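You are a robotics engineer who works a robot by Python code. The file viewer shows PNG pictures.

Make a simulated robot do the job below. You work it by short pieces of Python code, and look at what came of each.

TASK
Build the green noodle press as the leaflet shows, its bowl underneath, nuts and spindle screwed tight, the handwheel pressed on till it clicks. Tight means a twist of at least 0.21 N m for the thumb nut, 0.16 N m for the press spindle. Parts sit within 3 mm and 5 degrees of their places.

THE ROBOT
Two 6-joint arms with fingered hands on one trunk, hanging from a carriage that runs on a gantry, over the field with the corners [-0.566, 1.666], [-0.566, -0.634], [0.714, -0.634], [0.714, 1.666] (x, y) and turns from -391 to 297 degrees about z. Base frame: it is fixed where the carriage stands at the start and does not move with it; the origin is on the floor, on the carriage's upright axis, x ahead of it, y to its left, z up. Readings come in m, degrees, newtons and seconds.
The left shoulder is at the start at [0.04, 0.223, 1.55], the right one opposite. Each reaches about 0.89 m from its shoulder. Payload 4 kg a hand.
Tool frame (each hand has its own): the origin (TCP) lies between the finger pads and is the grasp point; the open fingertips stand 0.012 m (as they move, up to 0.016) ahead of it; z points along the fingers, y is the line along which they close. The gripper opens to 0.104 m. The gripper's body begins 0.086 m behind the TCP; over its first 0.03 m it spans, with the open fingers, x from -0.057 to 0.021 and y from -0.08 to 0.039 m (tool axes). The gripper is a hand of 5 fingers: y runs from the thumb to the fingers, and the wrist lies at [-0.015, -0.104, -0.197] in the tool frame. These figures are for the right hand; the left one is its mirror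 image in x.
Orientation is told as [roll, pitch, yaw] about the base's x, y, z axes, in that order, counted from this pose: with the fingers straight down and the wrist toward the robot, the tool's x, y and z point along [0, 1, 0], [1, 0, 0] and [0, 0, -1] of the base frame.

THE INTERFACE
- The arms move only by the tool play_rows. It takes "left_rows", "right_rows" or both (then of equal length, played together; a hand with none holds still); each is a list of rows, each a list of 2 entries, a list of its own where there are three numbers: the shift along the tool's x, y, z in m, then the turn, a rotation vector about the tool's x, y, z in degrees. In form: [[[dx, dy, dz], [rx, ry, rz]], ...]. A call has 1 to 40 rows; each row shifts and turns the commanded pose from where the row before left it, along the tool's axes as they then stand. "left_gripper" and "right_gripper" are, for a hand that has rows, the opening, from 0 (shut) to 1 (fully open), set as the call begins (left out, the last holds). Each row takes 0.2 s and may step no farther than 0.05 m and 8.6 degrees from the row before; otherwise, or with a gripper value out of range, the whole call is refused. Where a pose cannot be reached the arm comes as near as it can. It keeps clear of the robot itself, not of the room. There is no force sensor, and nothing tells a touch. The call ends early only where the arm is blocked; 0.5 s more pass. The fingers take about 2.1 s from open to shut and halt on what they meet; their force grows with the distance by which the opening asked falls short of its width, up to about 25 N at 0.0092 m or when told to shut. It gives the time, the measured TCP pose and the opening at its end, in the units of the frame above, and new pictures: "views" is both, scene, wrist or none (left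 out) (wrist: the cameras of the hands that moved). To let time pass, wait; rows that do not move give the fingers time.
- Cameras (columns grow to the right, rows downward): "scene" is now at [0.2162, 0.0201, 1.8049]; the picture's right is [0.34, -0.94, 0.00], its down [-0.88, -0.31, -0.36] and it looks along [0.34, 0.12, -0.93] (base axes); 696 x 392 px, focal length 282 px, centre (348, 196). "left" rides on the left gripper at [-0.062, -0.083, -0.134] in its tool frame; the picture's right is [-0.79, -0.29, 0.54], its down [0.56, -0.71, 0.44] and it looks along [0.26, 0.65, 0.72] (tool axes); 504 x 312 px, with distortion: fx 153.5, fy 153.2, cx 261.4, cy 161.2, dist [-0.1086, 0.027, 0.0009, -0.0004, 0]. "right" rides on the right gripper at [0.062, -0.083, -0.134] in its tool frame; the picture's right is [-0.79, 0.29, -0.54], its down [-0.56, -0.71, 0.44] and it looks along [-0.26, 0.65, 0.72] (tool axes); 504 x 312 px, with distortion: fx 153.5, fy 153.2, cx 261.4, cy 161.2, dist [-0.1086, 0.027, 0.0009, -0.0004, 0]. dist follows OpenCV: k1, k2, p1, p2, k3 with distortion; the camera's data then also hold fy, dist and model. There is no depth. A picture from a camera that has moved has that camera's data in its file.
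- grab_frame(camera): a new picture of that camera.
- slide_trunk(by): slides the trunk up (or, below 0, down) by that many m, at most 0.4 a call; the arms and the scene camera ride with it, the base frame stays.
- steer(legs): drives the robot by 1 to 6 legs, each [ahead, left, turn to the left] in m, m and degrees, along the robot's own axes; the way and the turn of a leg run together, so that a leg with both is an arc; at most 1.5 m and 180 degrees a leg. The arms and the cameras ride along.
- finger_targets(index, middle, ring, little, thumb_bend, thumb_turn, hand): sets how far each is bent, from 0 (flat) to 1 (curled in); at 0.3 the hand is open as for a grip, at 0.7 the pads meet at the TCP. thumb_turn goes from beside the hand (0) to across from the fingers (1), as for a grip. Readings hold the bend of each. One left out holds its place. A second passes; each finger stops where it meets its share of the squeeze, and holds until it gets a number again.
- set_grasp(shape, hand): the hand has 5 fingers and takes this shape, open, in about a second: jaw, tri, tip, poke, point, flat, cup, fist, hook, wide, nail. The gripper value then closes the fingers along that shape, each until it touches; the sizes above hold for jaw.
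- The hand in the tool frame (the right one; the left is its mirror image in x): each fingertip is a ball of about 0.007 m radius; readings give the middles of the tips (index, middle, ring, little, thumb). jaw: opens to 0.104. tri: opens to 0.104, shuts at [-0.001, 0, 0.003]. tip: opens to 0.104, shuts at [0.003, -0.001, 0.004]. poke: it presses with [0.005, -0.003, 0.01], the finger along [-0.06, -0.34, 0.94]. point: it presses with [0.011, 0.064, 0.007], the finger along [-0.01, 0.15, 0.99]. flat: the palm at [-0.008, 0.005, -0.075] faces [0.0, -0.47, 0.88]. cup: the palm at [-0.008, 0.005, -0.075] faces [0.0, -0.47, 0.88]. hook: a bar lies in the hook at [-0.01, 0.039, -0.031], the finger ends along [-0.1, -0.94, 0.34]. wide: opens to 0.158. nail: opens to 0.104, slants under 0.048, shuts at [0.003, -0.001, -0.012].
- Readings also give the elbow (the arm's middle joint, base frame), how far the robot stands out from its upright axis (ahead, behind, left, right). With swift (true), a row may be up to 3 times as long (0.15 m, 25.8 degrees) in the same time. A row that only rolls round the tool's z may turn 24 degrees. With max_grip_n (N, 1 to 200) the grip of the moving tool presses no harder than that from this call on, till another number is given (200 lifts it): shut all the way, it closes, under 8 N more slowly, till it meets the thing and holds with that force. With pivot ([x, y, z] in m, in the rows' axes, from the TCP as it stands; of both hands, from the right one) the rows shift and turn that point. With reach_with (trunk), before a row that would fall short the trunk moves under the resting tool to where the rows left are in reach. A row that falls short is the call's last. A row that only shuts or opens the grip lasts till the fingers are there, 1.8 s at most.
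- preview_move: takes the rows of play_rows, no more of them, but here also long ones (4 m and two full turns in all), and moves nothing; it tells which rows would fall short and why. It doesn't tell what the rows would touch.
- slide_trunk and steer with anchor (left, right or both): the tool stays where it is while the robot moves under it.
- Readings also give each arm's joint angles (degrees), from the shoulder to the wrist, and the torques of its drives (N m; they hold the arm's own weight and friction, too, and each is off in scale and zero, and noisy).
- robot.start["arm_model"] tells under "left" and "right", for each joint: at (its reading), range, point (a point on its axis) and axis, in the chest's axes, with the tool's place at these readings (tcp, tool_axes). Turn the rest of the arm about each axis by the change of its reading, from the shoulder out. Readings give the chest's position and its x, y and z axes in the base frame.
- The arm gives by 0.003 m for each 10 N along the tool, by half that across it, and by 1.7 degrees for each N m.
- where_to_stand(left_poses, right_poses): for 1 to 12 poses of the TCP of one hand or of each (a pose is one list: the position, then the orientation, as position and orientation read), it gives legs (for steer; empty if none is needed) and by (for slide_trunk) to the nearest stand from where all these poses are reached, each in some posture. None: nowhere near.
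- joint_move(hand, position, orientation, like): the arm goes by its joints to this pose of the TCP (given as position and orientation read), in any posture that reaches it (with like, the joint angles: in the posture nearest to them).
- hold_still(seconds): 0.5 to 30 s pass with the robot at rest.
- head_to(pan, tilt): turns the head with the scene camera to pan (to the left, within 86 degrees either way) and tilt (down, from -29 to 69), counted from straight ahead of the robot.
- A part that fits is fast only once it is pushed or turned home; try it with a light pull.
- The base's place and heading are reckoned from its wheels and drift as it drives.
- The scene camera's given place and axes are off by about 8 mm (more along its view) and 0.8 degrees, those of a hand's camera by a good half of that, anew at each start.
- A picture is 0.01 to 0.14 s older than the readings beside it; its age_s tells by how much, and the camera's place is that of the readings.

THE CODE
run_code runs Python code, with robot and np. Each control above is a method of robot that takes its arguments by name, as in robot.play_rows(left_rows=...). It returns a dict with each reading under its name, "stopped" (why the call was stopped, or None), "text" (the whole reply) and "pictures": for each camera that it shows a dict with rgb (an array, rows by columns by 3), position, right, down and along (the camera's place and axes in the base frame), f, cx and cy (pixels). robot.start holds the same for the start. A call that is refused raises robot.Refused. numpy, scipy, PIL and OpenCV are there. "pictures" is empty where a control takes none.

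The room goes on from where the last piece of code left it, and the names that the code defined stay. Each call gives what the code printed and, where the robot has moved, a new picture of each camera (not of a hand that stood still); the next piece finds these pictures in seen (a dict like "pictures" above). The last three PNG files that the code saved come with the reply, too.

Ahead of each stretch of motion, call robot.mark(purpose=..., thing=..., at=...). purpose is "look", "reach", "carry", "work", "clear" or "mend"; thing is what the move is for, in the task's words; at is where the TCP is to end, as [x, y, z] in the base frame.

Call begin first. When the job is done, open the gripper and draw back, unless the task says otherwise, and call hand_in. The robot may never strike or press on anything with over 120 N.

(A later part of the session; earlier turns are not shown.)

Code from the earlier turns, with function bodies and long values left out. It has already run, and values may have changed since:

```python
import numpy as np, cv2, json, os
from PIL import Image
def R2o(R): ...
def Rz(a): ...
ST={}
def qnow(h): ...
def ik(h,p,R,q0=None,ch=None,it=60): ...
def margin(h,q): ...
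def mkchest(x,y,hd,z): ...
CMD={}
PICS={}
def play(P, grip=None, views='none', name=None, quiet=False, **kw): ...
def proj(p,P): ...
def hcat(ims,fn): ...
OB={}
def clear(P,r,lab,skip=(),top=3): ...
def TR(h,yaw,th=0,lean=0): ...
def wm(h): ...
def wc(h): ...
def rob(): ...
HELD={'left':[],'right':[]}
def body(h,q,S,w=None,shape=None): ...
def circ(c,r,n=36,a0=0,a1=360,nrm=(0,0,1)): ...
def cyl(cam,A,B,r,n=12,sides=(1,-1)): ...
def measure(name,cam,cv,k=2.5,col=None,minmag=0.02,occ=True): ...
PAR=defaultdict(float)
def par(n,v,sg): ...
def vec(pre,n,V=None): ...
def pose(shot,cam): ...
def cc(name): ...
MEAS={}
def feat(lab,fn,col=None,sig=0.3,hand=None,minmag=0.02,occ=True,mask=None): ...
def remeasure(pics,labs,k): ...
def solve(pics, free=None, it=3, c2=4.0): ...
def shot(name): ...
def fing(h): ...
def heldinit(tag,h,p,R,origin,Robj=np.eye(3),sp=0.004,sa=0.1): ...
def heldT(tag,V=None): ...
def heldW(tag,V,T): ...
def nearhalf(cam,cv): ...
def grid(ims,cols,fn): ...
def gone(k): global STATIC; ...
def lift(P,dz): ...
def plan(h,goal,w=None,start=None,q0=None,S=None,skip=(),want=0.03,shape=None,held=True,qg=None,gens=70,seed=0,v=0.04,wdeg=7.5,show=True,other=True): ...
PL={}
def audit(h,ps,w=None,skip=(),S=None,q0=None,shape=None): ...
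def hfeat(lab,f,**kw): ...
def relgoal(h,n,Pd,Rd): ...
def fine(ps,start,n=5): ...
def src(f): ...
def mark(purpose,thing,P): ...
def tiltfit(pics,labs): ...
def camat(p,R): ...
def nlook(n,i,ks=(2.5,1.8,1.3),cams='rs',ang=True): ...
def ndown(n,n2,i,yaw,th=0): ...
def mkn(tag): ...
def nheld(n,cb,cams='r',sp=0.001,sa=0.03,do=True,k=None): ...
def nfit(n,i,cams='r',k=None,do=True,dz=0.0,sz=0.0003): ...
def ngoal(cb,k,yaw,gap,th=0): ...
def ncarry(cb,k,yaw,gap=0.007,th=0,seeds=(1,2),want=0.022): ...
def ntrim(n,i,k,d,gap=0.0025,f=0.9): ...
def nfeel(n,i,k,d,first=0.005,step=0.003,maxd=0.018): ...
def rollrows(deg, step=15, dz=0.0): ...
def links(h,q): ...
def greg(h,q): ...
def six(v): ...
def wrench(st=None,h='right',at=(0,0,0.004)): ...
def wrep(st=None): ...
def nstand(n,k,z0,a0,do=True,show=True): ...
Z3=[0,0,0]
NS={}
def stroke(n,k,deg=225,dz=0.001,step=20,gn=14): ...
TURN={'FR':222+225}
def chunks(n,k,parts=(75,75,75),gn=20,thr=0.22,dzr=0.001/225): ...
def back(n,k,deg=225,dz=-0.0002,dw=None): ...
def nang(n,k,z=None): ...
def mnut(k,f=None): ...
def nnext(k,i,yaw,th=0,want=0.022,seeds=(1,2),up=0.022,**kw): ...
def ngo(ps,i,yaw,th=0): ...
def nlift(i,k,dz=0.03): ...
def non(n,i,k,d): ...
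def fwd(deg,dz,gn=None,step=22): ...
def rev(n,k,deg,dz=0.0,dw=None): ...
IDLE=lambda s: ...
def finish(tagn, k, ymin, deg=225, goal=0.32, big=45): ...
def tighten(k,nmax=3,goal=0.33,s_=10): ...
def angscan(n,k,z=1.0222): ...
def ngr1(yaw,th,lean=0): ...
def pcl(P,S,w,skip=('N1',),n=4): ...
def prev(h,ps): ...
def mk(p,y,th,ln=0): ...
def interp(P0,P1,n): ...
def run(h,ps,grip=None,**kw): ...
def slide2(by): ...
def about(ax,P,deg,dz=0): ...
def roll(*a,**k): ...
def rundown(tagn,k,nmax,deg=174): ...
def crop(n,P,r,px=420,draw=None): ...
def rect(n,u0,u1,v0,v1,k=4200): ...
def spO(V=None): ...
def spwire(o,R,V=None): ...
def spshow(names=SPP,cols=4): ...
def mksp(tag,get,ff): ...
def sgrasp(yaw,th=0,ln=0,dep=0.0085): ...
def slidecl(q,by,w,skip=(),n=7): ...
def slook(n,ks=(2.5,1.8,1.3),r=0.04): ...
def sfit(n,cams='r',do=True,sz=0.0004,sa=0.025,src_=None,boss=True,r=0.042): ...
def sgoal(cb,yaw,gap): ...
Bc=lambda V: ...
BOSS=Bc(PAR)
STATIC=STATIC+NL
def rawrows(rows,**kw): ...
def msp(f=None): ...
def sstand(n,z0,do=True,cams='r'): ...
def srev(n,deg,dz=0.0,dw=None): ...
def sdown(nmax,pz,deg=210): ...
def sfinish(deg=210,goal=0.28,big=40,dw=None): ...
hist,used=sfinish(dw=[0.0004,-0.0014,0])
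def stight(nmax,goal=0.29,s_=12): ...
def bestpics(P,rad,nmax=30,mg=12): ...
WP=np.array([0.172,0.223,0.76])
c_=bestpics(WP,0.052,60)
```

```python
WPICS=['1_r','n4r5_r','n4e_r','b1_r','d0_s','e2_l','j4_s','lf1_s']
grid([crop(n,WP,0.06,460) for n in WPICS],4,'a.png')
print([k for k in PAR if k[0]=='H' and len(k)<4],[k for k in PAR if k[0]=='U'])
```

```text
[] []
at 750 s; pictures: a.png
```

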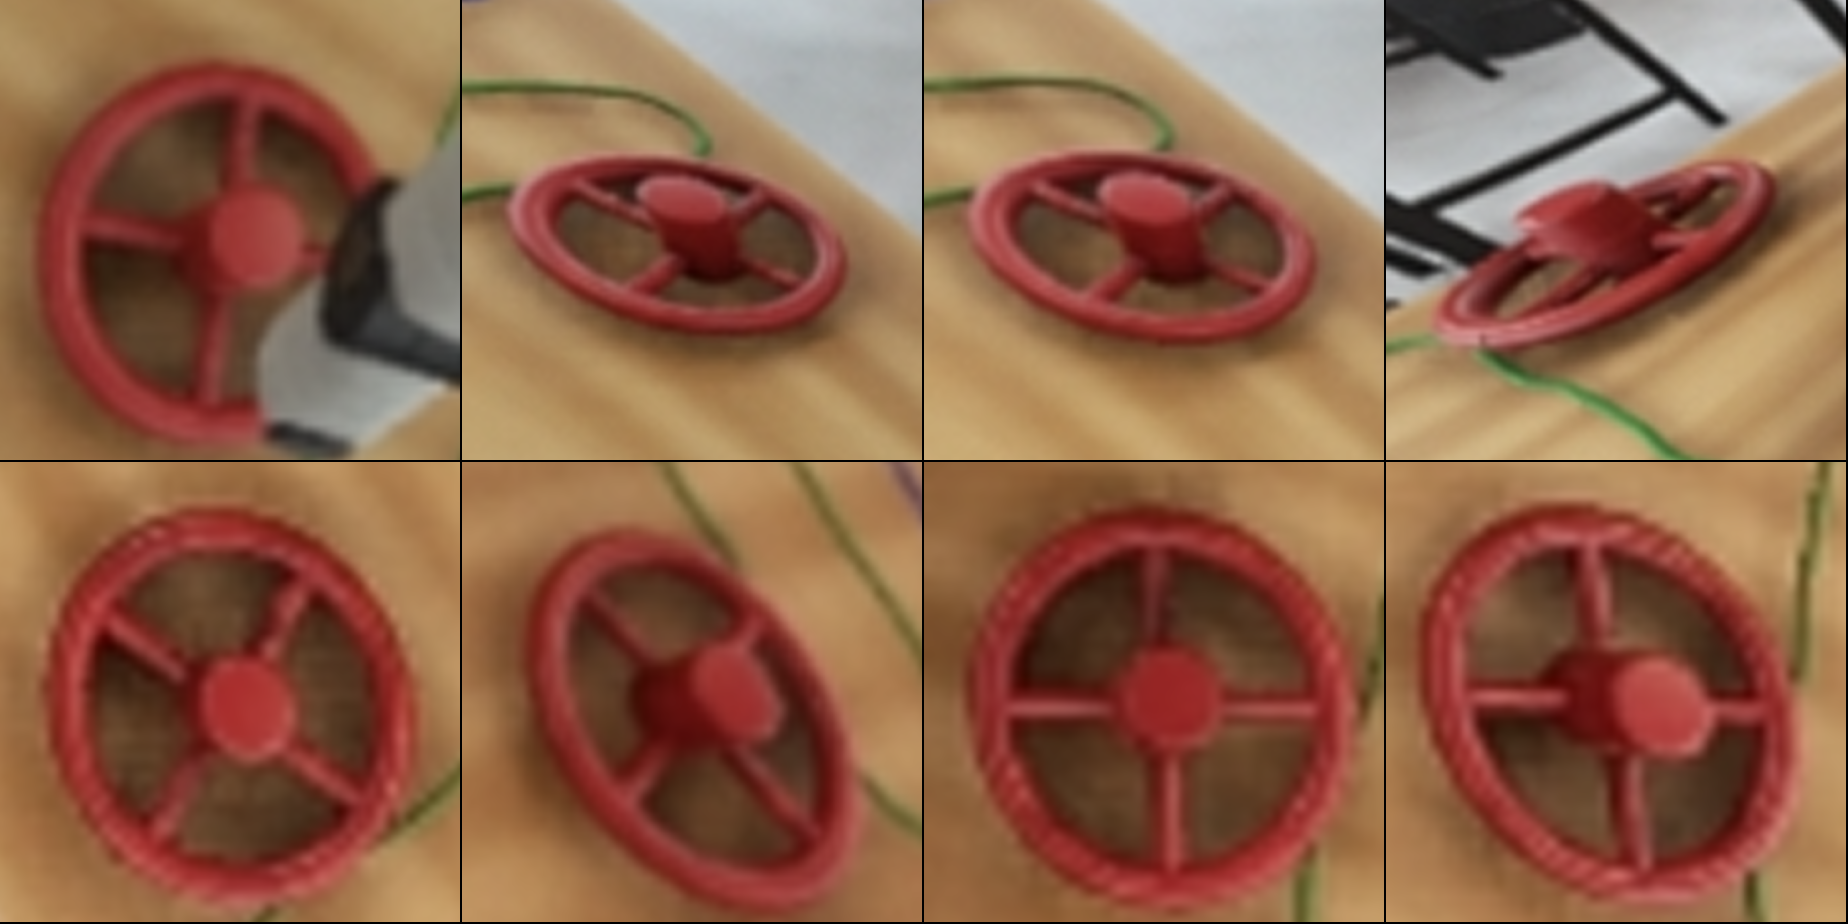

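```python
for k,v,s_ in (('Ux',0.172,0.003),('Uy',0.223,0.003),('Uz',0.778,0.003),('Ua',0.0,0.8),('Uh',0.013,0.002),('UR',0.046,0.003),('Ur',0.0055,0.002),('Ud',0.021,0.004),('UL',0.037,0.003),('Us',0.0032,0.001)):
    assert k not in PAR;par(k,v,s_)
def whO(V=None): V=V or PAR;return np.array([V['Ux'],V['Uy'],V['Uz']]),Rz(np.degrees(V['Ua']))
def torus(cam,o,R,V,sg,n=28):
    t=np.linspace(0,2*np.pi,n,endpoint=False)+np.pi/n;u=np.cos(t)[:,None]*R[:,0]+np.sin(t)[:,None]*R[:,1];T=np.cross(R[:,2],u);C=o-R[:,2]*V['Ud']+u*V['UR']
    N=np.cross(T,cam['position']-C);N/=np.linalg.norm(N,axis=1)[:,None];N*=np.sign((N*u).sum(1))[:,None]*sg
    return C+N*V['Ur'],T,N
def spokes(cam,o,R,V):
    L=[]
    for j in range(4):
        u=R@Rz(90*j)[:,0];c=o-R[:,2]*V['Ud'];L.append(cyl(cam,c+u*0.022,c+u*0.036,V['Us'],3))
    return tuple(np.vstack(x) for x in zip(*L))
def notocc(get):
    pass
def mkwh(tag,get,ff):
    RED=(-1.0,1.3,0.3)
    ff(tag+'.o',lambda V,c,*a:torus(c,*get(V,*a),V,1),col=RED,minmag=0.01,sig=0.3)
    ff(tag+'.i',lambda V,c,*a:torus(c,*get(V,*a),V,-1),col=RED,minmag=0.01,sig=0.5)
    ff(tag+'.s',lambda V,c,*a:spokes(c,*get(V,*a),V),col=RED,minmag=0.01,sig=0.5)
    def top(V,c,*a):
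        o,R=get(V,*a);return circ(o,V['Uh'],16,nrm=R[:,2])
    ff(tag+'.t',top,col=None,minmag=0.012,sig=0.5)
    def hub(V,c,*a):
        o,R=get(V,*a);return cyl(c,o-R[:,2]*0.002,o-R[:,2]*(V['UL']-0.002),V['Uh'],8)
    ff(tag+'.c',hub,col=RED,minmag=0.012,sig=0.5)
    def bot(V,c,*a):
        o,R=get(V,*a);return circ(o-R[:,2]*V['UL'],V['Uh'],16,nrm=R[:,2])
    ff(tag+'.b',bot,col=RED,minmag=0.012,sig=0.5,mask=nearhalf)
    return [tag+'.'+x for x in 'oistcb']
WL=mkwh('wheel',lambda V:whO(V),feat)
def whwire(n,o,R,V=None):
    V=V or PAR;cam=cc(n)
    return [(torus(cam,o,R,V,1,40)[0],(0,255,255)),(torus(cam,o,R,V,-1,40)[0],(0,255,0)),(spokes(cam,o,R,V)[0],(255,255,0)),(circ(o,V['Uh'],16,nrm=R[:,2])[0],(255,255,255)),(circ(o-R[:,2]*V['UL'],V['Uh'],16,nrm=R[:,2])[0],(0,0,255))]
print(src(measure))
# spoke angle from the redness along circles
def spang(n,o):
    cam=cc(n);im=cam['rgb'].astype(np.float32);red=(im[...,0]-1.5*im[...,1])/(im.sum(2)+30);t=np.arange(0,360,2);s_=0
    for r_ in (0.026,0.031,0.036):
        uv=proj(cam,o-[0,0,PAR['Ud']]+r_*np.c_[np.cos(np.radians(t)),np.sin(np.radians(t)),0*t]).astype(np.float32);s_=s_+cv2.remap(red,uv[None,:,0],uv[None,:,1],cv2.INTER_LINEAR)[0]
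    return np.degrees(np.angle((s_*np.exp(4j*np.radians(t))).sum()))/4
an=[spang(n,whO()[0]) for n in ('d0_s','j4_s','lf1_s','n4r5_r')];print(an);PAR['Ua']=np.radians(np.median(an))
grid([crop(n,WP,0.06,460,whwire(n,*whO())) for n in WPICS],4,'a.png')
```

```text
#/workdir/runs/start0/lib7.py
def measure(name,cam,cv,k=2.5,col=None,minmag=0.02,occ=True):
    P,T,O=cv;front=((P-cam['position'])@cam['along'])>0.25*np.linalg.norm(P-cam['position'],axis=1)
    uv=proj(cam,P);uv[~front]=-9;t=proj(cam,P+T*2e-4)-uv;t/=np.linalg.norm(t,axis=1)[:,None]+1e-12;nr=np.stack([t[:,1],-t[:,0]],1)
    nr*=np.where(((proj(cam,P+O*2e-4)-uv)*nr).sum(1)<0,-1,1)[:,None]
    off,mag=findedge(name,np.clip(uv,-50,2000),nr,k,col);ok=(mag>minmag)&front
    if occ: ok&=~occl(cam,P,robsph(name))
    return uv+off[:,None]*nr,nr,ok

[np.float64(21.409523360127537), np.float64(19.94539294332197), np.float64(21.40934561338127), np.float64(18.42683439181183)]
at 750 s; pictures: a.png
```

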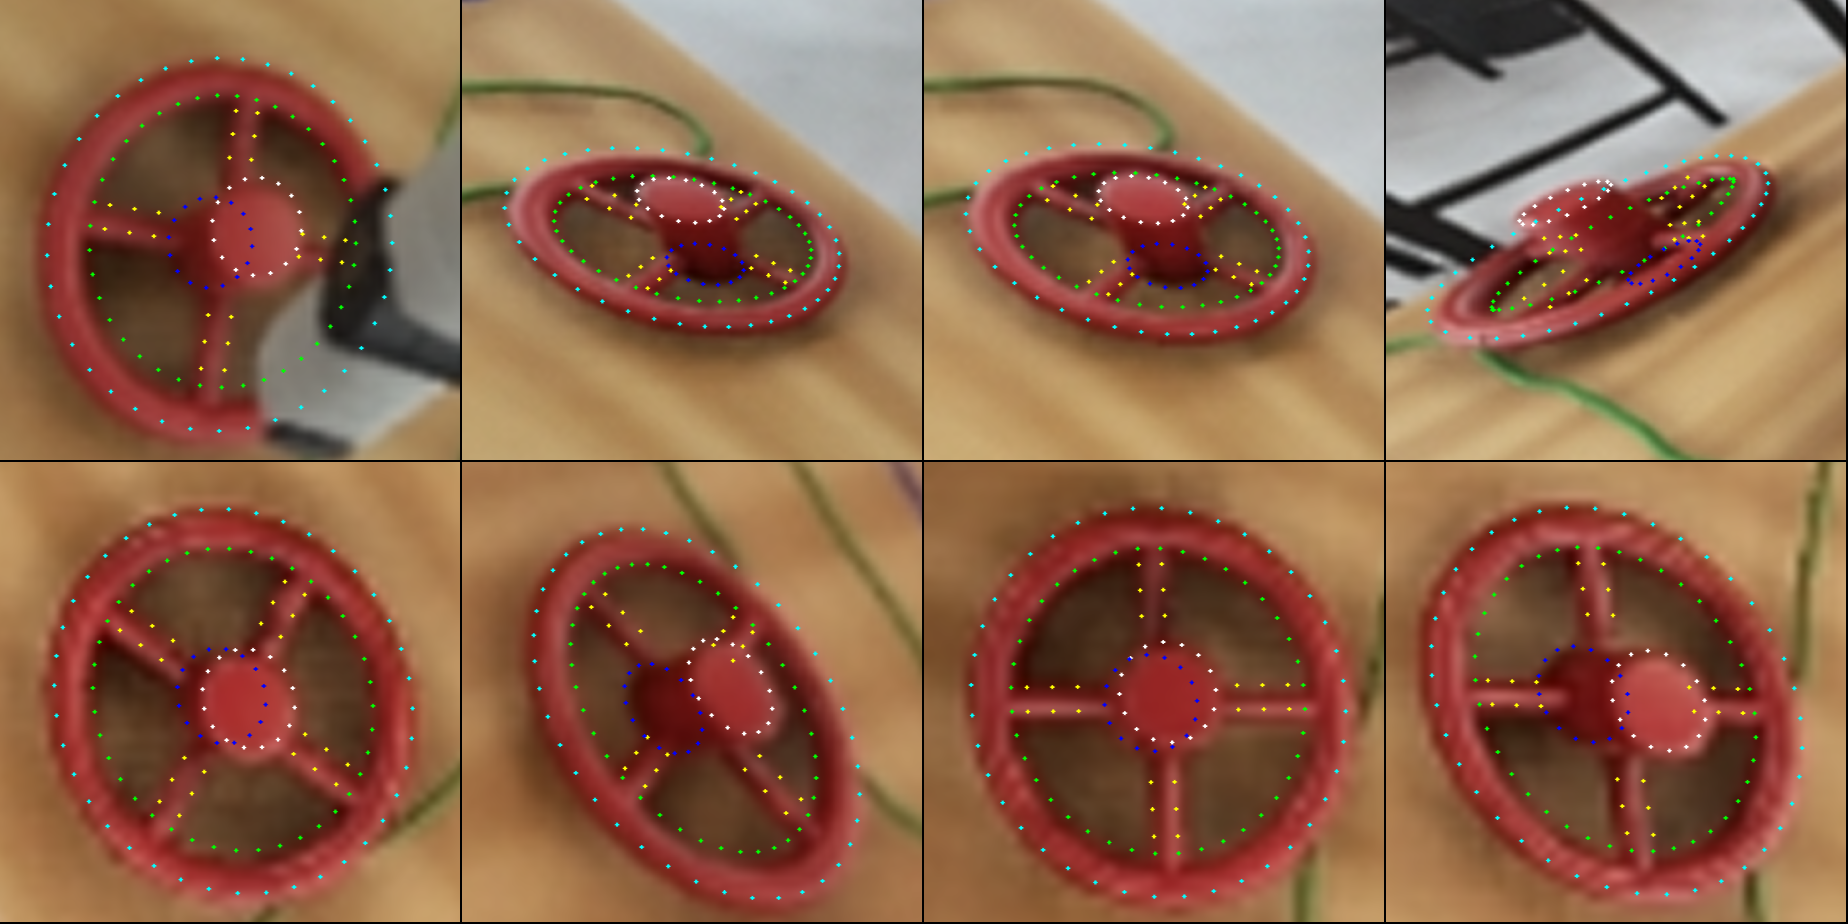

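```python
WF=['1_r','n4r5_r','n4e_r','d0_s','e2_l','j4_s','lf1_s','f1_s']
for x in WF: PICS[x]['obs']={'table':OB['table']}
def hubocc(x,L,o,R):
    # hide the rim and spokes behind the hub
    ob=PICS[x]['obs'];PICS[x]['obs']=dict(ob,hub=('c',o[0],o[1],PAR['Uh']+0.002,o[2]-PAR['UL'],o[2]+0.002));return ob
def whmeas(x,L,ks,o,R,extra={}):
    PICS[x]['obs']=dict(extra,hub=('c',o[0],o[1],PAR['Uh']+0.002,o[2]-PAR['UL'],o[2]+0.002));remeasure([x],[l for l in L if l[-1] in 'ois'],ks)
    PICS[x]['obs']=dict(extra,table=OB['table']);remeasure([x],[l for l in L if l[-1] in 'tcb'],ks)
for ks in (2,1.6,1.2,1.0):
    for x in WF: whmeas(x,WL,ks,*whO())
    B=solve(WF,lambda k:k[0]=='U',it=3)
print({k:round(PAR[k],4) for k in PAR if k[0]=='U'},np.degrees(PAR['Ua']))
grid([crop(n,WP,0.06,460,whwire(n,*whO())) for n in WPICS],4,'a.png')
```

```text
{'Ux': np.float64(0.1703), 'Uy': np.float64(0.224), 'Uz': np.float64(0.7771), 'Ua': np.float64(0.3507), 'Uh': np.float64(0.0133), 'UR': np.float64(0.0482), 'Ur': np.float64(0.0051), 'Ud': np.float64(0.0248), 'UL': np.float64(0.0382), 'Us': np.float64(0.0038)} 20.09631908787224
at 750 s; pictures: a.png
```

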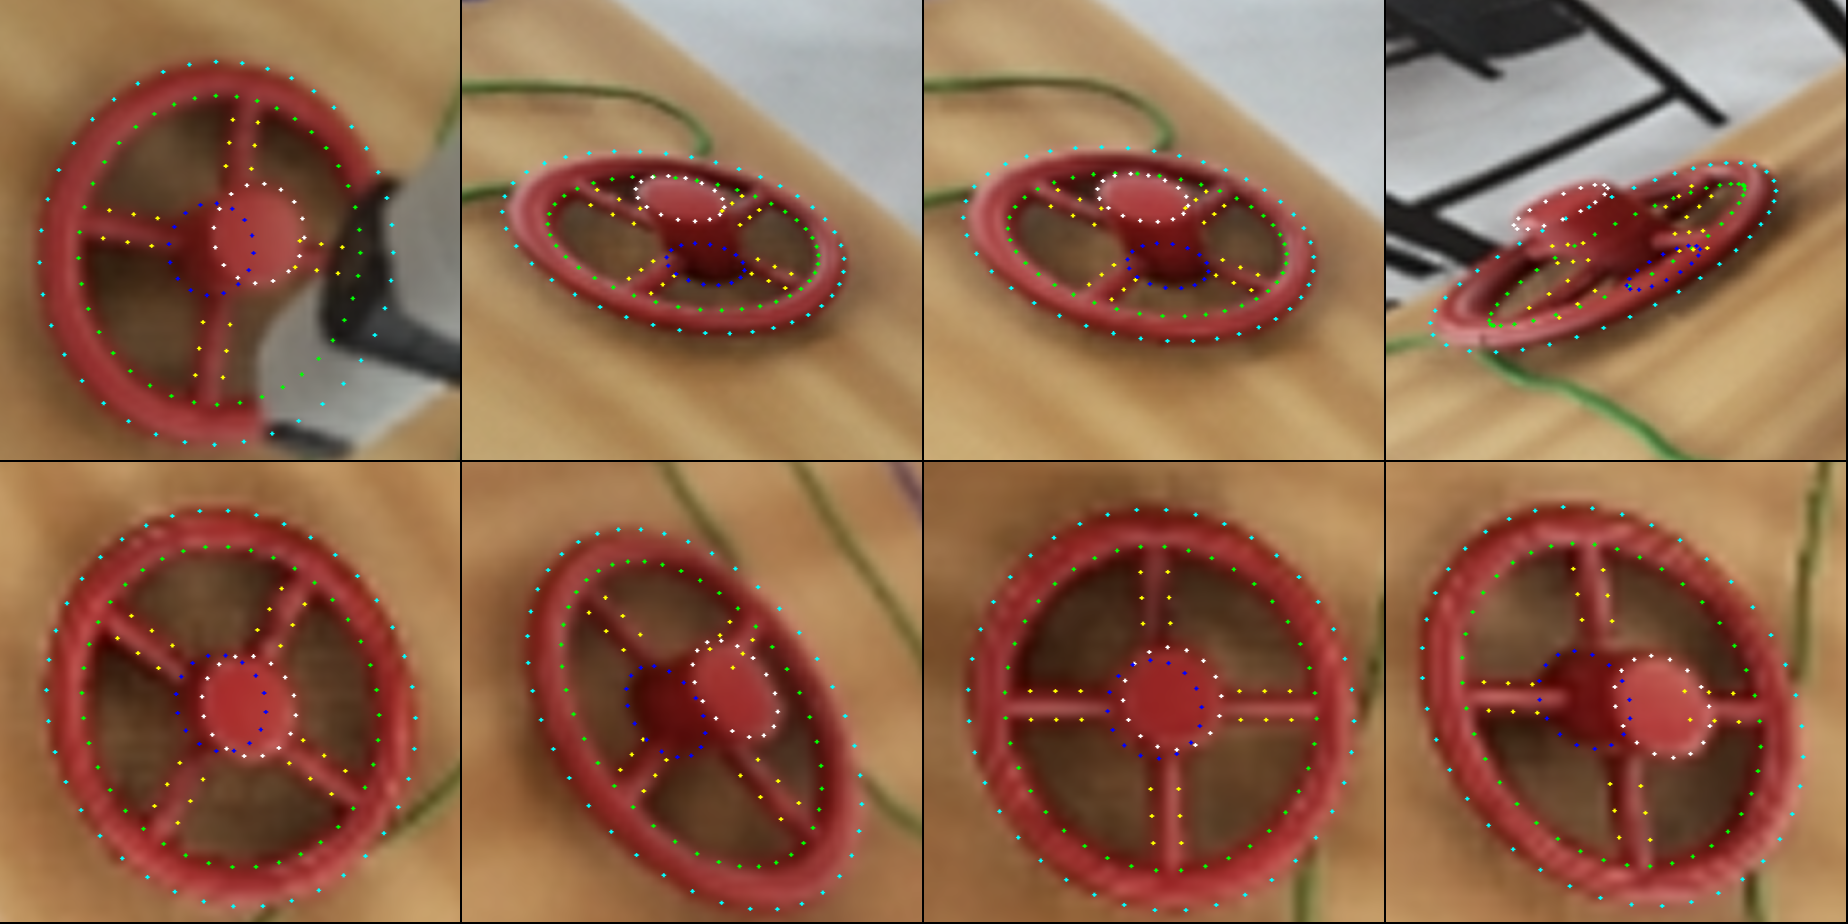

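```python
print(ST['time'],rob(),wm('right')[0],R2o(wm('right')[1]),ST['right_grip_width'],ST['right_shape'])
PAR['UL']=0.0365
ZC=1.0427
OB['collar']=('c',BOSS[0],BOSS[1],0.016,1.022,ZC);OB['stub']=('c',BOSS[0],BOSS[1],0.007,ZC,ZC+0.018)
OB['wheel']=('c',PAR['Ux'],PAR['Uy'],0.054,0.741,0.7585);OB['hub']=('c',PAR['Ux'],PAR['Uy'],0.0135,0.741,0.7775)
def wgrasp(yaw,dep=0.0085):
    R=TR('right',yaw);c=whO()[0]-[0,0,dep];return c-R@np.array([-0.001,0.0005,0.0037]),R
S0=rob().copy();HELD['right']=[]
for zc in (1.40,1.45,1.50):
    for yaw in (-115,-92,-70,-47,-25,-2,20):
        S=S0.copy();S[3]=zc;P=wgrasp(yaw)
        q,e=ik('right',*P,np.array([-20,20,70,0,-45,0.]),mkchest(*S))
        print(zc,yaw,q.round(0),round(e,3),round(margin('right',q)),clear(*body('right',q,S,0.045,'tri'),('hub',),2))
for zc in (1.45,1.50,1.55):
    for yaw in (-45,0,45,70):
        S=S0.copy();S[3]=zc;P=(np.r_[BOSS[:2],1.095],TR('right',yaw))
        q,e=ik('right',*P,np.array([10,20,70,0,-45,0.]),mkchest(*S))
        print('place',zc,yaw,q.round(0),round(e,3),round(margin('right',q)))
```

```text
749.8 [  0.3201   0.591  -11.       1.5535] [0.6574 0.1643 1.0365] [ -0.5      0.1    -27.7319] 0.0209 tri
1.4 -115 [-63.   3.  97. -43. -55. 138.] 0.0 3 [(0.0028, 'wheel', 't1'), (0.0203, 'table', 't1')]
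1.4 -92 [-66.   6.  92. -61. -40. 140.] 0.011 0 [(0.001, 'wheel', 't1'), (0.0185, 'table', 't1')]
1.4 -70 [-66.  13.  87. -84. -31. 151.] 0.049 0 [(-0.0023, 'wheel', 't4'), (0.0152, 'table', 't4')]
1.4 -47 [ -66.   23.   83. -112.  -26.  168.] 0.071 0 [(-0.004, 'wheel', 't4'), (0.0135, 'table', 't4')]
1.4 -25 [-66.  25. 105.  84.  17. -49.] 0.114 0 [(0.0139, 'wheel', 't4'), (0.0142, 'table', 't4')]
1.4 -2 [-66.  21.  88.   4.  21.   9.] 0.072 0 [(-0.0047, 'wheel', 't4'), (0.0128, 'table', 't4')]
1.4 20 [-66.  39. 110.  88.  -2. -78.] 0.139 0 [(0.0308, 'table', 't4'), (0.049, 'wheel', 't4')]
1.45 -115 [-56.   3.  85. -46. -51. 143.] 0.0 10 [(0.0028, 'wheel', 't1'), (0.0203, 'table', 't1')]
1.45 -92 [-59.   6.  79. -67. -37. 147.] 0.0 7 [(0.0028, 'wheel', 't1'), (0.0203, 'table', 't1')]
1.45 -70 [-62.  13.  74. -93. -29. 161.] 0.0 4 [(0.0028, 'wheel', 't1'), (0.0203, 'table', 't1')]
1.45 -47 [ -63.   21.   71. -124.  -25.  172.] 0.035 0 [(0.0019, 'wheel', 't0'), (0.0194, 'table', 't0')]
1.45 -25 [-64.  15.  87.  45.  15. -18.] 0.0 2 [(0.0028, 'wheel', 't1'), (0.0203, 'table', 't1')]
1.45 -2 [-61.  17.  72.  -6.  27.  15.] 0.0 5 [(0.0028, 'wheel', 't1'), (0.0203, 'table', 't1')]
1.45 20 [ -60.   36.   77.  153.  -29. -144.] 0.0 6 [(0.0028, 'wheel', 't1'), (0.0203, 'table', 't1')]
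1.5 -115 [-48.   3.  70. -51. -46. 150.] 0.0 18 [(0.0028, 'wheel', 't1'), (0.0203, 'table', 't1')]
1.5 -92 [-51.   6.  64. -75. -34. 157.] 0.0 15 [(0.0028, 'wheel', 't1'), (0.0203, 'table', 't1')]
1.5 -70 [ -53.   12.   60. -105.  -28.  172.] 0.005 0 [(0.0028, 'wheel', 't1'), (0.0203, 'table', 't1')]
1.5 -47 [ -53.   19.   58. -136.  -26.  172.] 0.091 0 [(0.0007, 'wheel', 't0'), (0.0182, 'table', 't0')]
1.5 -25 [-53.  11.  67.  22.  23.   2.] 0.0 13 [(0.0028, 'wheel', 't1'), (0.0203, 'table', 't1')]
1.5 -2 [-51.  15.  54. -10.  35.  16.] 0.0 15 [(0.0028, 'wheel', 't1'), (0.0203, 'table', 't1')]
1.5 20 [ -50.   30.   62.  145.  -36. -144.] 0.0 16 [(0.0028, 'wheel', 't1'), (0.0203, 'table', 't1')]
place 1.45 -45 [ -1.   9. 129. -12. -97.  32.] 0.0 15
place 1.45 0 [-13.  45. 133.  34. -73.  19.] 0.0 11
place 1.45 45 [ -5.  58. 122.  77. -69. -30.] 0.0 22
place 1.45 70 [  7.  49. 113.  86. -92. -56.] 0.0 23
place 1.5 -45 [ -6.   7. 123. -14. -87.  34.] 0.0 21
place 1.5 0 [-13.  35. 127.  30. -70.  10.] 0.0 17
place 1.5 45 [ -6.  48. 117.  71. -72. -37.] 0.0 27
place 1.5 70 [  5.  43. 108.  79. -92. -62.] 0.0 23
place 1.55 -45 [ -9.   6. 116. -15. -77.  36.] 0.0 24
place 1.55 0 [-14.  29. 120.  27. -65.   3.] 0.0 24
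place 1.55 45 [ -5.  40. 110.  66. -73. -44.] 0.0 34
place 1.55 70 [  4.  37. 102.  73. -92. -69.] 0.0 23
at 750 s; pictures: none, as the robot has not moved
```

```python
for zc in (1.52,1.5535):
    for yaw in (-175,-160,-140,-115,-92):
        S=S0.copy();S[3]=zc;P=wgrasp(yaw)
        q,e=ik('right',*P,np.array([-40,5,70,-40,-45,130.]),mkchest(*S))
        print(zc,yaw,q.round(0),round(e,3),round(margin('right',q)),clear(*body('right',q,S,0.042,'tri'),('hub',),3))
for yaw in (-90,0):
    for z in (1.11,1.07):
        q,e=ik('right',np.r_[BOSS[:2],z],TR('right',yaw),np.array([10,20,70,0,-45,0.]),mkchest(*S0));print('place',yaw,z,q.round(0),round(margin('right',q)))
print([ (k,v) for k,v in OB.items() if k.startswith(('cord','bell','tin','tray'))])
```

```text
1.52 -175 [-37.   8.  73.  -2. -71. 168.] 0.0 4 [(0.0028, 'wheel', 't1'), (0.0203, 'table', 't1'), (0.2509, 'gtop', 'wr')]
1.52 -160 [-39.   5.  71. -14. -66. 161.] 0.0 11 [(0.0028, 'wheel', 't1'), (0.0203, 'table', 't1'), (0.2603, 'gtop', 'wr')]
1.52 -140 [-41.   3.  68. -31. -57. 154.] 0.0 18 [(0.0028, 'wheel', 't1'), (0.0203, 'table', 't1'), (0.2592, 'rack', 'f0')]
1.52 -115 [-45.   3.  63. -53. -43. 153.] 0.0 19 [(0.0028, 'wheel', 't1'), (0.0203, 'table', 't1'), (0.2455, 'rack', 'f0')]
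1.52 -92 [-48.   6.  57. -80. -33. 163.] 0.0 9 [(0.0028, 'wheel', 't1'), (0.0203, 'table', 't1'), (0.2427, 'rack', 'f0')]
1.5535 -175 [-31.   7.  60.  -3. -65. 168.] 0.0 4 [(0.0028, 'wheel', 't1'), (0.0203, 'table', 't1'), (0.2509, 'gtop', 'wr')]
1.5535 -160 [-33.   4.  59. -16. -60. 162.] 0.0 10 [(0.0028, 'wheel', 't1'), (0.0203, 'table', 't1'), (0.26, 'gtop', 'wr')]
1.5535 -140 [-35.   3.  56. -33. -51. 158.] 0.0 14 [(0.0028, 'wheel', 't1'), (0.0203, 'table', 't1'), (0.2592, 'rack', 'f0')]
1.5535 -115 [-39.   3.  50. -59. -39. 161.] 0.0 11 [(0.0028, 'wheel', 't1'), (0.0203, 'table', 't1'), (0.2455, 'rack', 'f0')]
1.5535 -92 [-41.   7.  44. -90. -32. 172.] 0.012 0 [(0.0028, 'wheel', 't0'), (0.0203, 'table', 't0'), (0.2432, 'rack', 'f0')]
place -90 1.11 [  3.  -4. 104. -40. -96.  71.] 14
place -90 1.07 [  1.  -3.  98. -40. -91.  75.] 14
place 0 1.11 [-14.  30. 121.  27. -67.   5.] 23
place 0 1.07 [-14.  26. 115.  25. -62.  -0.] 29
[('tins', ('b', array([-0.028, -0.18 ,  0.793]), [0.178, 0.033, 0.045])), ('tray', ('b', array([-0.02 , -0.18 ,  0.744]), [0.18, 0.045, 0.007]))]
at 750 s; pictures: none, as the robot has not moved
```

```python
YW=-160;gW=wgrasp(YW);G1=lift(gW,0.03)
A=lift(wc('right'),0.044);c_=[]
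for sd in (1,2,3):
    ps=plan('right',lift(G1,0.012),w=0.046,start=A,want=0.035,gens=80,seed=sd,v=0.046,wdeg=8,qg=np.array([-33,4,59,-16,-60,162.]));c_.append((len(ps)+PL['right']['lack']*500,ps))
ps=[lift(wc('right'),0.008),lift(wc('right'),0.025),A]+min(c_,key=lambda c:c[0])[1]+[G1];qe=audit('right',fine(ps,wc('right'),3)[6:],w=0.046)
q=qnow('right')
for p,R in ps:
    q,e=ik('right',p,R,q,mkchest(*rob()));print(p.round(3),R2o(R).round(0),q.round(0))
print(prev('right',ps+[gW])['text'][:300])
```

```text
right plan rows 19 len 0.58 (direct 0.56) minclear 0.022 lack 0.002 margin 12 q5 -68 q [-40.   5.  74. -14. -68. 160.]
right plan rows 19 len 0.58 (direct 0.56) minclear 0.022 lack 0.001 margin 12 q5 -68 q [-40.   5.  74. -14. -68. 160.]
right plan rows 19 len 0.58 (direct 0.56) minclear 0.022 lack 0.001 margin 12 q5 -68 q [-40.   5.  74. -14. -68. 160.]
right rows 63 err 0.0000 margin 11 jump 6 q5 -66 [-38.   5.  70. -15. -66. 161.] [(0.0169, 'stub', 't0'), (0.0201, 'hub', 't1'), (0.0202, 'collar', 't0')]
[0.659 0.165 1.046] [  0.   0. -29.] [-12.  11. 110.  -3. -63.  24.]
[0.659 0.165 1.063] [  0.   0. -29.] [-12.  12. 113.  -2. -66.  24.]
[0.659 0.165 1.082] [  0.   0. -29.] [-12.  13. 116.  -2. -70.  24.]
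[0.649 0.163 1.093] [  0.  -2. -32.] [-14.  13. 119.  -5. -70.  28.]
[0.625 0.162 1.1  ] [  1.  -3. -39.] [-18.  13. 123. -10. -70.  37.]
[0.6   0.163 1.096] [  3.  -3. -46.] [-23.  12. 124. -14. -70.  46.]
[0.574 0.165 1.084] [  5.  -1. -54.] [-26.  12. 124. -17. -70.  54.]
[0.549 0.167 1.069] [  6.   0. -61.] [-30.  11. 124. -19. -70.  62.]
[0.523 0.17  1.051] [  6.   3. -68.] [-33.  11. 122. -21. -70.  71.]
[0.497 0.173 1.032] [  7.   5. -75.] [-35.  10. 121. -22. -70.  79.]
[0.469 0.176 1.012] [  6.   6. -83.] [-38.   9. 118. -23. -70.  86.]
[0.441 0.18  0.991] [  6.   8. -90.] [-40.   9. 116. -24. -70.  94.]
[0.411 0.183 0.97 ] [  4.   9. -98.] [-41.   8. 113. -24. -70. 102.]
[0.381 0.188 0.949] [   3.    9. -105.] [-43.   7. 109. -24. -70. 110.]
[0.35  0.192 0.928] [   2.    9. -113.] [-44.   7. 105. -24. -70. 117.]
[0.319 0.197 0.908] [   1.    9. -120.] [-45.   6. 101. -23. -69. 124.]
[0.288 0.202 0.889] [  -0.    8. -128.] [-45.   6.  97. -22. -69. 132.]
[0.258 0.207 0.87 ] [  -1.    6. -135.] [-45.   6.  92. -21. -69. 139.]
[0.229 0.212 0.853] [  -1.    5. -143.] [-44.   5.  87. -19. -69. 145.]
[0.203 0.217 0.836] [  -1.    3. -150.] [-43.   5.  82. -17. -68. 152.]
[0.179 0.222 0.82 ] [  -0.    1. -157.] [-41.   5.  76. -15. -68. 158.]
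[0.171 0.223 0.814] [   0.    0. -160.] [-40.   5.  74. -14. -68. 160.]
[0.171 0.223 0.802] [   0.    0. -160.] [-38.   5.  70. -15. -66. 161.]
every row is in reach
right fingertips at the last pose, as now bent (base frame): [[0.154, 0.211, 0.771], [0.151, 0.228, 0.771], [0.165, 0.251, 0.839], [0.162, 0.267, 0.844], [0.185, 0.235, 0.772]]
at 750 s; pictures: scene
```

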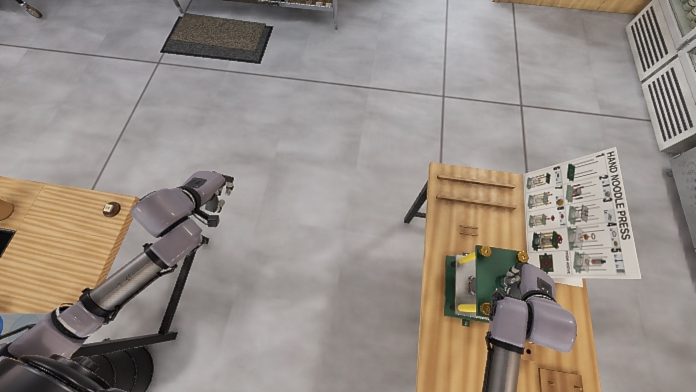

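```python
mark('clear','press spindle',A)
play({'right':[CMD['right']]},0.046/0.104);fing('right')
mark('reach','handwheel',gW);run('right',ps);print(rob(),qnow('right'))
def wlook(n,ks=(3,2,1.4),also=False):
    shot(n);x=n+'_r';o,R=whO()
    for k in ks:
        PICS[x]['obs']=None;remeasure([x],STATIC,min(k,2));whmeas(x,WL,k,o,R)
        B=solve([x],lambda k_:k_.startswith('j:%s:'%n),it=3)
    print({b[1]:len(b[2]) for b in B},'jit',(vec('j:%s:right:'%n,6)[:3]*1000).round(1))
    Pm,Rm=pose(n,'right');t=Rm.T@(whO()[0]-Pm);print('hub top in tool',(t*1000).round(1),R2o(Rm).round(1))
    Image.fromarray(crop(x,whO()[0]-[0,0,0.02],0.058,1000,whwire(x,*whO()))).save('a.png');return t
t=wlook('w1')
```

```text
right t 751.3 p [0.6583 0.1659 1.0372] o [ -0.2   0.1 -28.7] w 0.0473 | off mm [-0.4  0.1 -0.8] deg [-0.13  0.18 -0.21]
right w 0.0473 bend [0.52, 0.53, 0.95, 0.97, 0.5, 1.0] tips [[7.9, 29.9, 4.2], [-10.1, 29.9, 3.3], [0.3, -31.7, 2.9]]
right t 756.3 p [0.1698 0.2243 0.8031] o [   0.2   -0.4 -160.1] w 0.0468 | off mm [-1.4  0.6  0.8] deg [-0.32  0.31 -0.13]
[  0.3202   0.591  -11.       1.5536] [-38.2   4.6  70.1 -15.  -66.  161.2]
{'pl@w1.ht': 5, 'pl@w1.hc': 4, 'pl@w1.s': 9, 'pl@w1.pb': 12, 'pl@w1.pt': 9, 'rodFL.c': 12, 'rodBL.c': 14, 'rodFR.c': 12, 'rodBR.c': 13, 'green.L': 8, 'green.B': 8, 'green.hFL': 8, 'green.hBL': 8, 'green.hFR': 8, 'green.hBR': 8, 'green.H': 12, 'N1.h': 8, 'N2.h': 3, 'Y4.c': 5, 'Y1.c': 4, 'Y3.c': 3, 'wheel.o': 22, 'wheel.i': 20, 'wheel.s': 14, 'wheel.t': 11, 'wheel.c': 7} jit [-0.4 -0.7 -0.8]
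hub top in tool [-0.9 -1.6 24.7] [   0.    -0.7 -160. ]
at 756 s; pictures: scene, right, a.png
```

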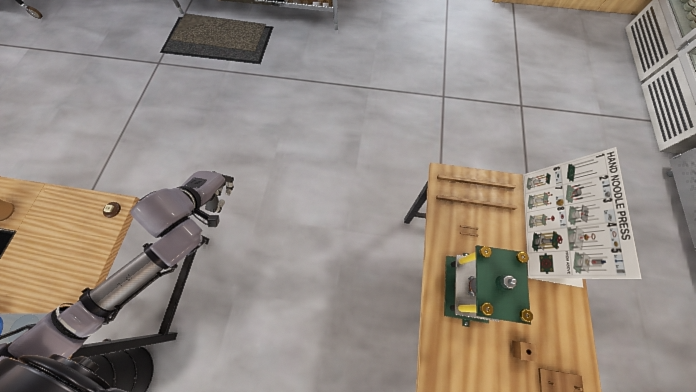

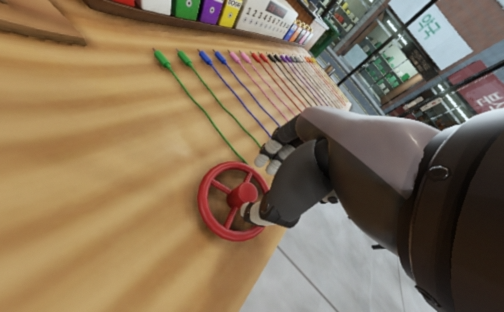

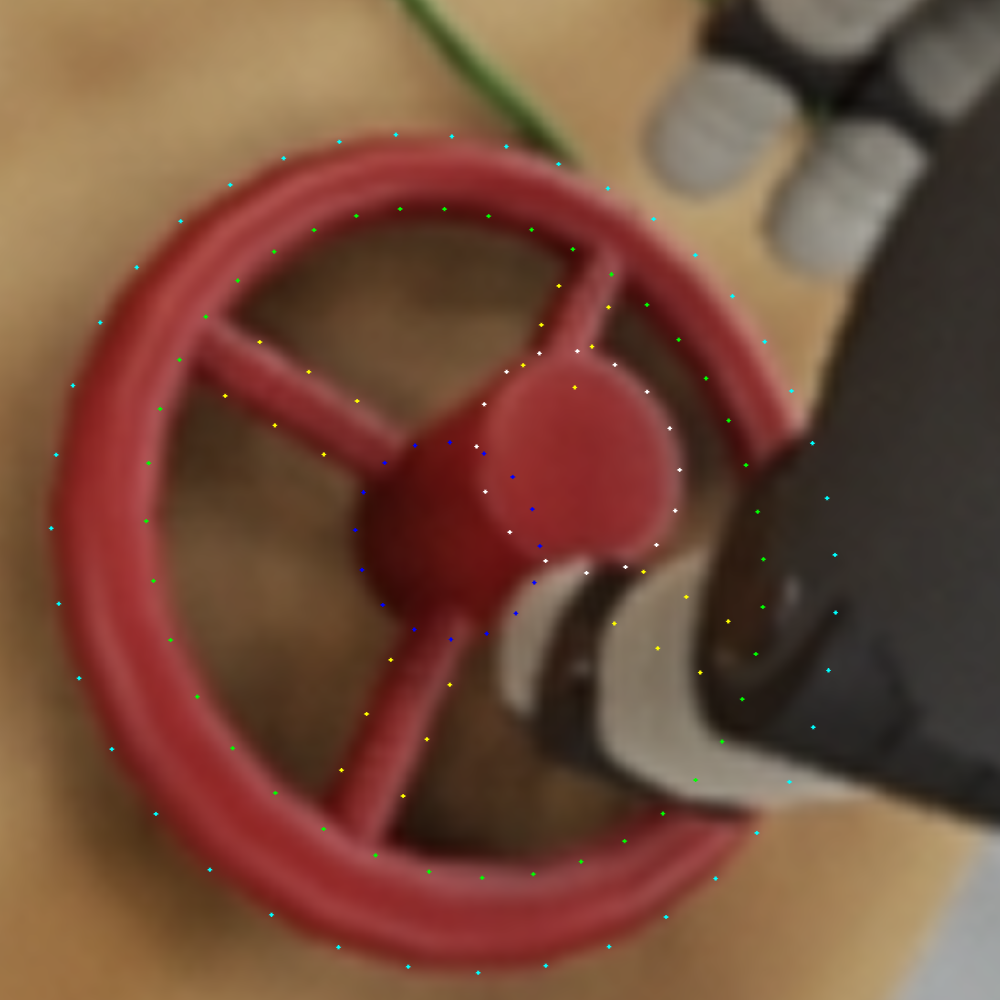

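```python
for k in [k for k in MEAS if k[0] in('w1_r','w1_s','w1_l')]: MEAS.pop(k)
print([n for n in PICS if n.startswith('wh')])
t=wlook('wh1')
for ks in (1.5,1.2,1.0):
    for x in WF+['wh1_r']: whmeas(x,WL,ks,*whO())
    B=solve(['wh1_r']*3+WF,lambda k:(k[0]=='U' and k!='UL') or k.startswith('j:wh1:'),it=3)
print({k:round(PAR[k],4) for k in PAR if k[0]=='U'},np.degrees(PAR['Ua']),(vec('j:wh1:right:',6)[:3]*1000).round(1))
Pm,Rm=pose('wh1','right');print('hub top in tool',(Rm.T@(whO()[0]-Pm)*1000).round(1))
Image.fromarray(crop('wh1_r',whO()[0]-[0,0,0.02],0.058,1000,whwire('wh1_r',*whO()))).save('a.png')
```

```text
[]
{'wheel.o': 21, 'wheel.i': 20, 'wheel.s': 14, 'wheel.t': 11, 'wheel.c': 7} jit [-0.4 -0.7  0.1]
hub top in tool [-1.  -1.4 25.5] [   0.1   -0.4 -160.1]
{'Ux': np.float64(0.1703), 'Uy': np.float64(0.224), 'Uz': np.float64(0.7775), 'Ua': np.float64(0.349), 'Uh': np.float64(0.0135), 'UR': np.float64(0.048), 'Ur': np.float64(0.0055), 'Ud': np.float64(0.0255), 'UL': 0.0365, 'Us': np.float64(0.0035)} 19.998494459748084 [-0.  -0.8  0.6]
hub top in tool [-1.1 -1.2 25.7]
at 756 s; pictures: a.png
```

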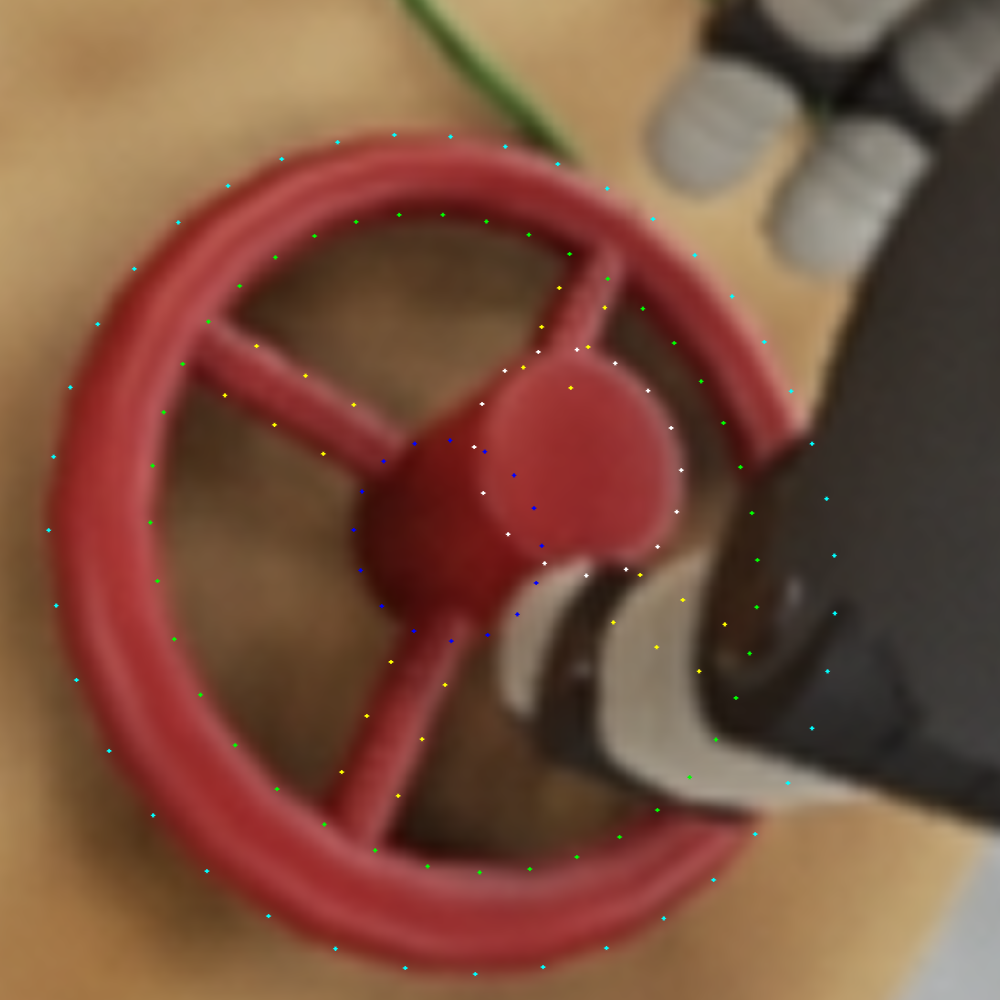

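```python
gW=wgrasp(YW,0.0098);g=relgoal('right','wh1',*gW);print(g[0],gW[0])
pc,Rc=wc('right');ps=[(pc+(g[0]-pc)*[u,u,v_],g[1]) for u,v_ in((0.5,0.22),(1,0.58),(1,0.87),(1,1))]
run('right',ps,grip=0.042/0.104);wrep();fing('right')
t=wlook('wh2')
```

```text
[0.1724 0.2238 0.7705] [0.1711 0.2233 0.7714]
right t 757.4 p [0.1714 0.2249 0.7727] o [  -0.3    0.3 -160.2] w 0.0427 | off mm [-1.1  0.6  2.2] deg [ 0.11  0.31 -0.33]
hand exerts F [-0.  -1.  -1.7] M [-0.01 -0.09  0.02] | sd [0.8 0.8 1.8] 0.08
right w 0.0427 bend [0.54, 0.54, 0.95, 0.96, 0.53, 1.0] tips [[8.2, 27.8, 4.0], [-10.2, 28.3, 3.9], [0.7, -28.4, 3.2]]
{'wheel.o': 17, 'wheel.i': 14, 'wheel.s': 9, 'wheel.t': 10, 'wheel.c': 7} jit [-0.1 -0.7  0. ]
hub top in tool [-0.5  0.5 -4.6] [  -0.3    0.2 -160.2]
at 757 s; pictures: scene, right, a.png
```

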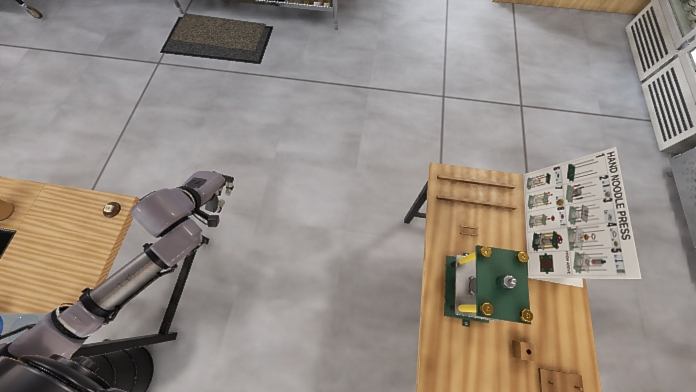

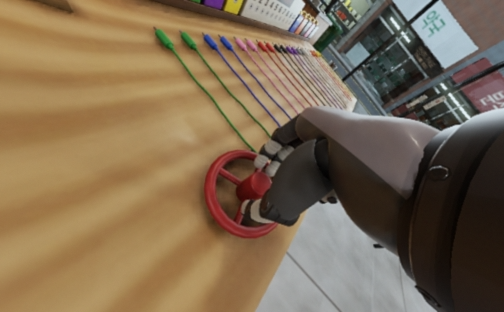

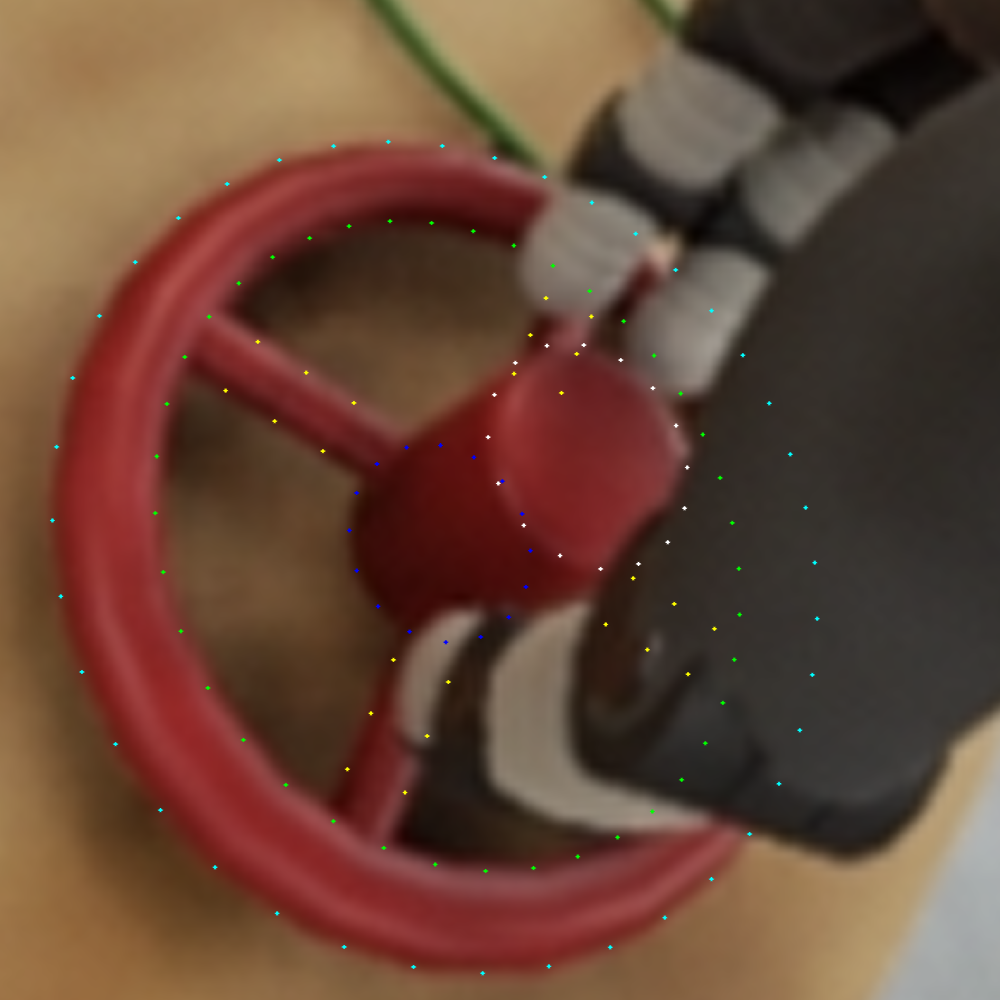

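```python
play({'right':[CMD['right']]},0.009/0.104,max_grip_n=200);fing('right')
heldinit('WH@wh2','right',*pose('wh2','right'),*whO());gone('wheel');OB.pop('hub')
mark('carry','handwheel',(np.r_[BOSS[:2],1.075],TR('right',-90)))
pc,Rc=wc('right');run('right',[(pc+[0,0,u],Rc) for u in (0.004,0.014,0.028,0.038)]);fing('right');wrep()
WS={'tag':'WH@wh2'}
def wfit(n,cams='r',do=True,sz=0.0015,sp=0.002,sa=0.05,src_=None,near=True,ks=(3,2,1.4,1.1)):
    t0,Ro=heldT(src_ or WS['tag'])
    if do:
        assert n+'_r' not in PICS;shot(n)
    p,R=pose(n,'right');tag='WH@'+n;heldinit(tag,'right',p,R,p+R@t0,R@Ro,sp=sp,sa=sa);par(tag+':2',0,sz);par(tag+':5',0,0.1)
    L=mkwh(tag,lambda V,o,R:(o,R),hfeat);pics=[n+'_'+c_ for c_ in cams]
    for k in ks:
        o,Rn=heldW(tag,PAR,pose(n,'right'))
        ob=dict(OB,wh1=('c',o[0],o[1],0.056,o[2]-0.033,o[2]-0.018),wh2=('c',o[0],o[1],0.015,o[2]-0.038,o[2]))
        for x in pics: PICS[x]['obs']=ob;remeasure([x],STATIC,min(k,2));whmeas(x,L,k,o,Rn);PICS[x]['obs']=ob
        B=solve(pics,lambda k_:k_.startswith((tag+':','j:'+n+':')),it=3)
    o,R=heldW(tag,PAR,pose(n,'right'));ims=[];oc=np.r_[BOSS[:2],ZC]
    for c_ in 'rs':
        x=n+'_'+c_;ims.append(crop(x,o-[0,0,0.03],0.06,920,whwire(x,o,R)+([(circ(oc+[0,0,PAR['Qs']],0.0067,10)[0],(255,0,255)),(circ(oc,0.015,16)[0],(255,0,255)),(circ(BOSS,0.0196,20)[0],(255,160,0))] if near else [])))
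    hcat(ims,'a.png');print({b[0][-1]+b[1][-6:]:len(b[2]) for b in B})
    print('in tool',(heldT(tag)[0]*1000).round(1),'axis in tool',np.degrees(-heldT(tag)[1][:2,2]).round(1),'axis',np.degrees(R[:2,2]).round(1),'spokes %.1f'%((np.degrees(np.arctan2(R[1,0],R[0,0]))+45)%90-45),'jit',(vec('j:%s:right:'%n,6)[:3]*1000).round(1))
    d=o-R[:,2]*PAR['UL']-(oc+[0,0,PAR['Qs']])
    if near: print('hub bottom - stub top',(d*1000).round(1),'hub top z %.4f'%o[2])
    return (tag,n),d
cb,d=wfit('wh3',near=False)
```

```text
right t 758.9 p [0.1709 0.2234 0.7721] o [  -0.3    0.3 -160.2] w 0.0195 | off mm [-1.6 -0.9  1.6] deg [ 0.11  0.31 -0.33]
right w 0.0195 bend [0.63, 0.63, 0.99, 0.99, 0.61, 1.0] tips [[7.4, 17.1, 4.2], [-10.2, 15.3, 3.6], [0.6, -17.6, 2.3]]
right t 760.2 p [0.1716 0.2238 0.8104] o [  -0.3    0.3 -160.2] w 0.0193 | off mm [-0.9 -0.5  1.9] deg [ 0.11  0.31 -0.33]
right w 0.0193 bend [0.63, 0.63, 1.0, 1.0, 0.61, 1.0] tips [[7.4, 17.1, 4.2], [-10.2, 15.3, 3.6], [0.6, -17.6, 2.3]]
hand exerts F [ 1.3 -0.   0.3] M [-0.07 -0.07 -0.01] | sd [0.9 0.8 1.6] 0.08
{'r@wh3.o': 19, 'r@wh3.i': 14, 'r@wh3.s': 12, 'r@wh3.t': 7, 'r@wh3.c': 6, 'r@wh3.b': 4}
in tool [-1.   1.4 -5. ] axis in tool [ 0.5 -2.8] axis [-2.9 -0.8] spokes 20.2 jit [-0.  0.  0.]
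at 760 s; pictures: scene, right, a.png
```

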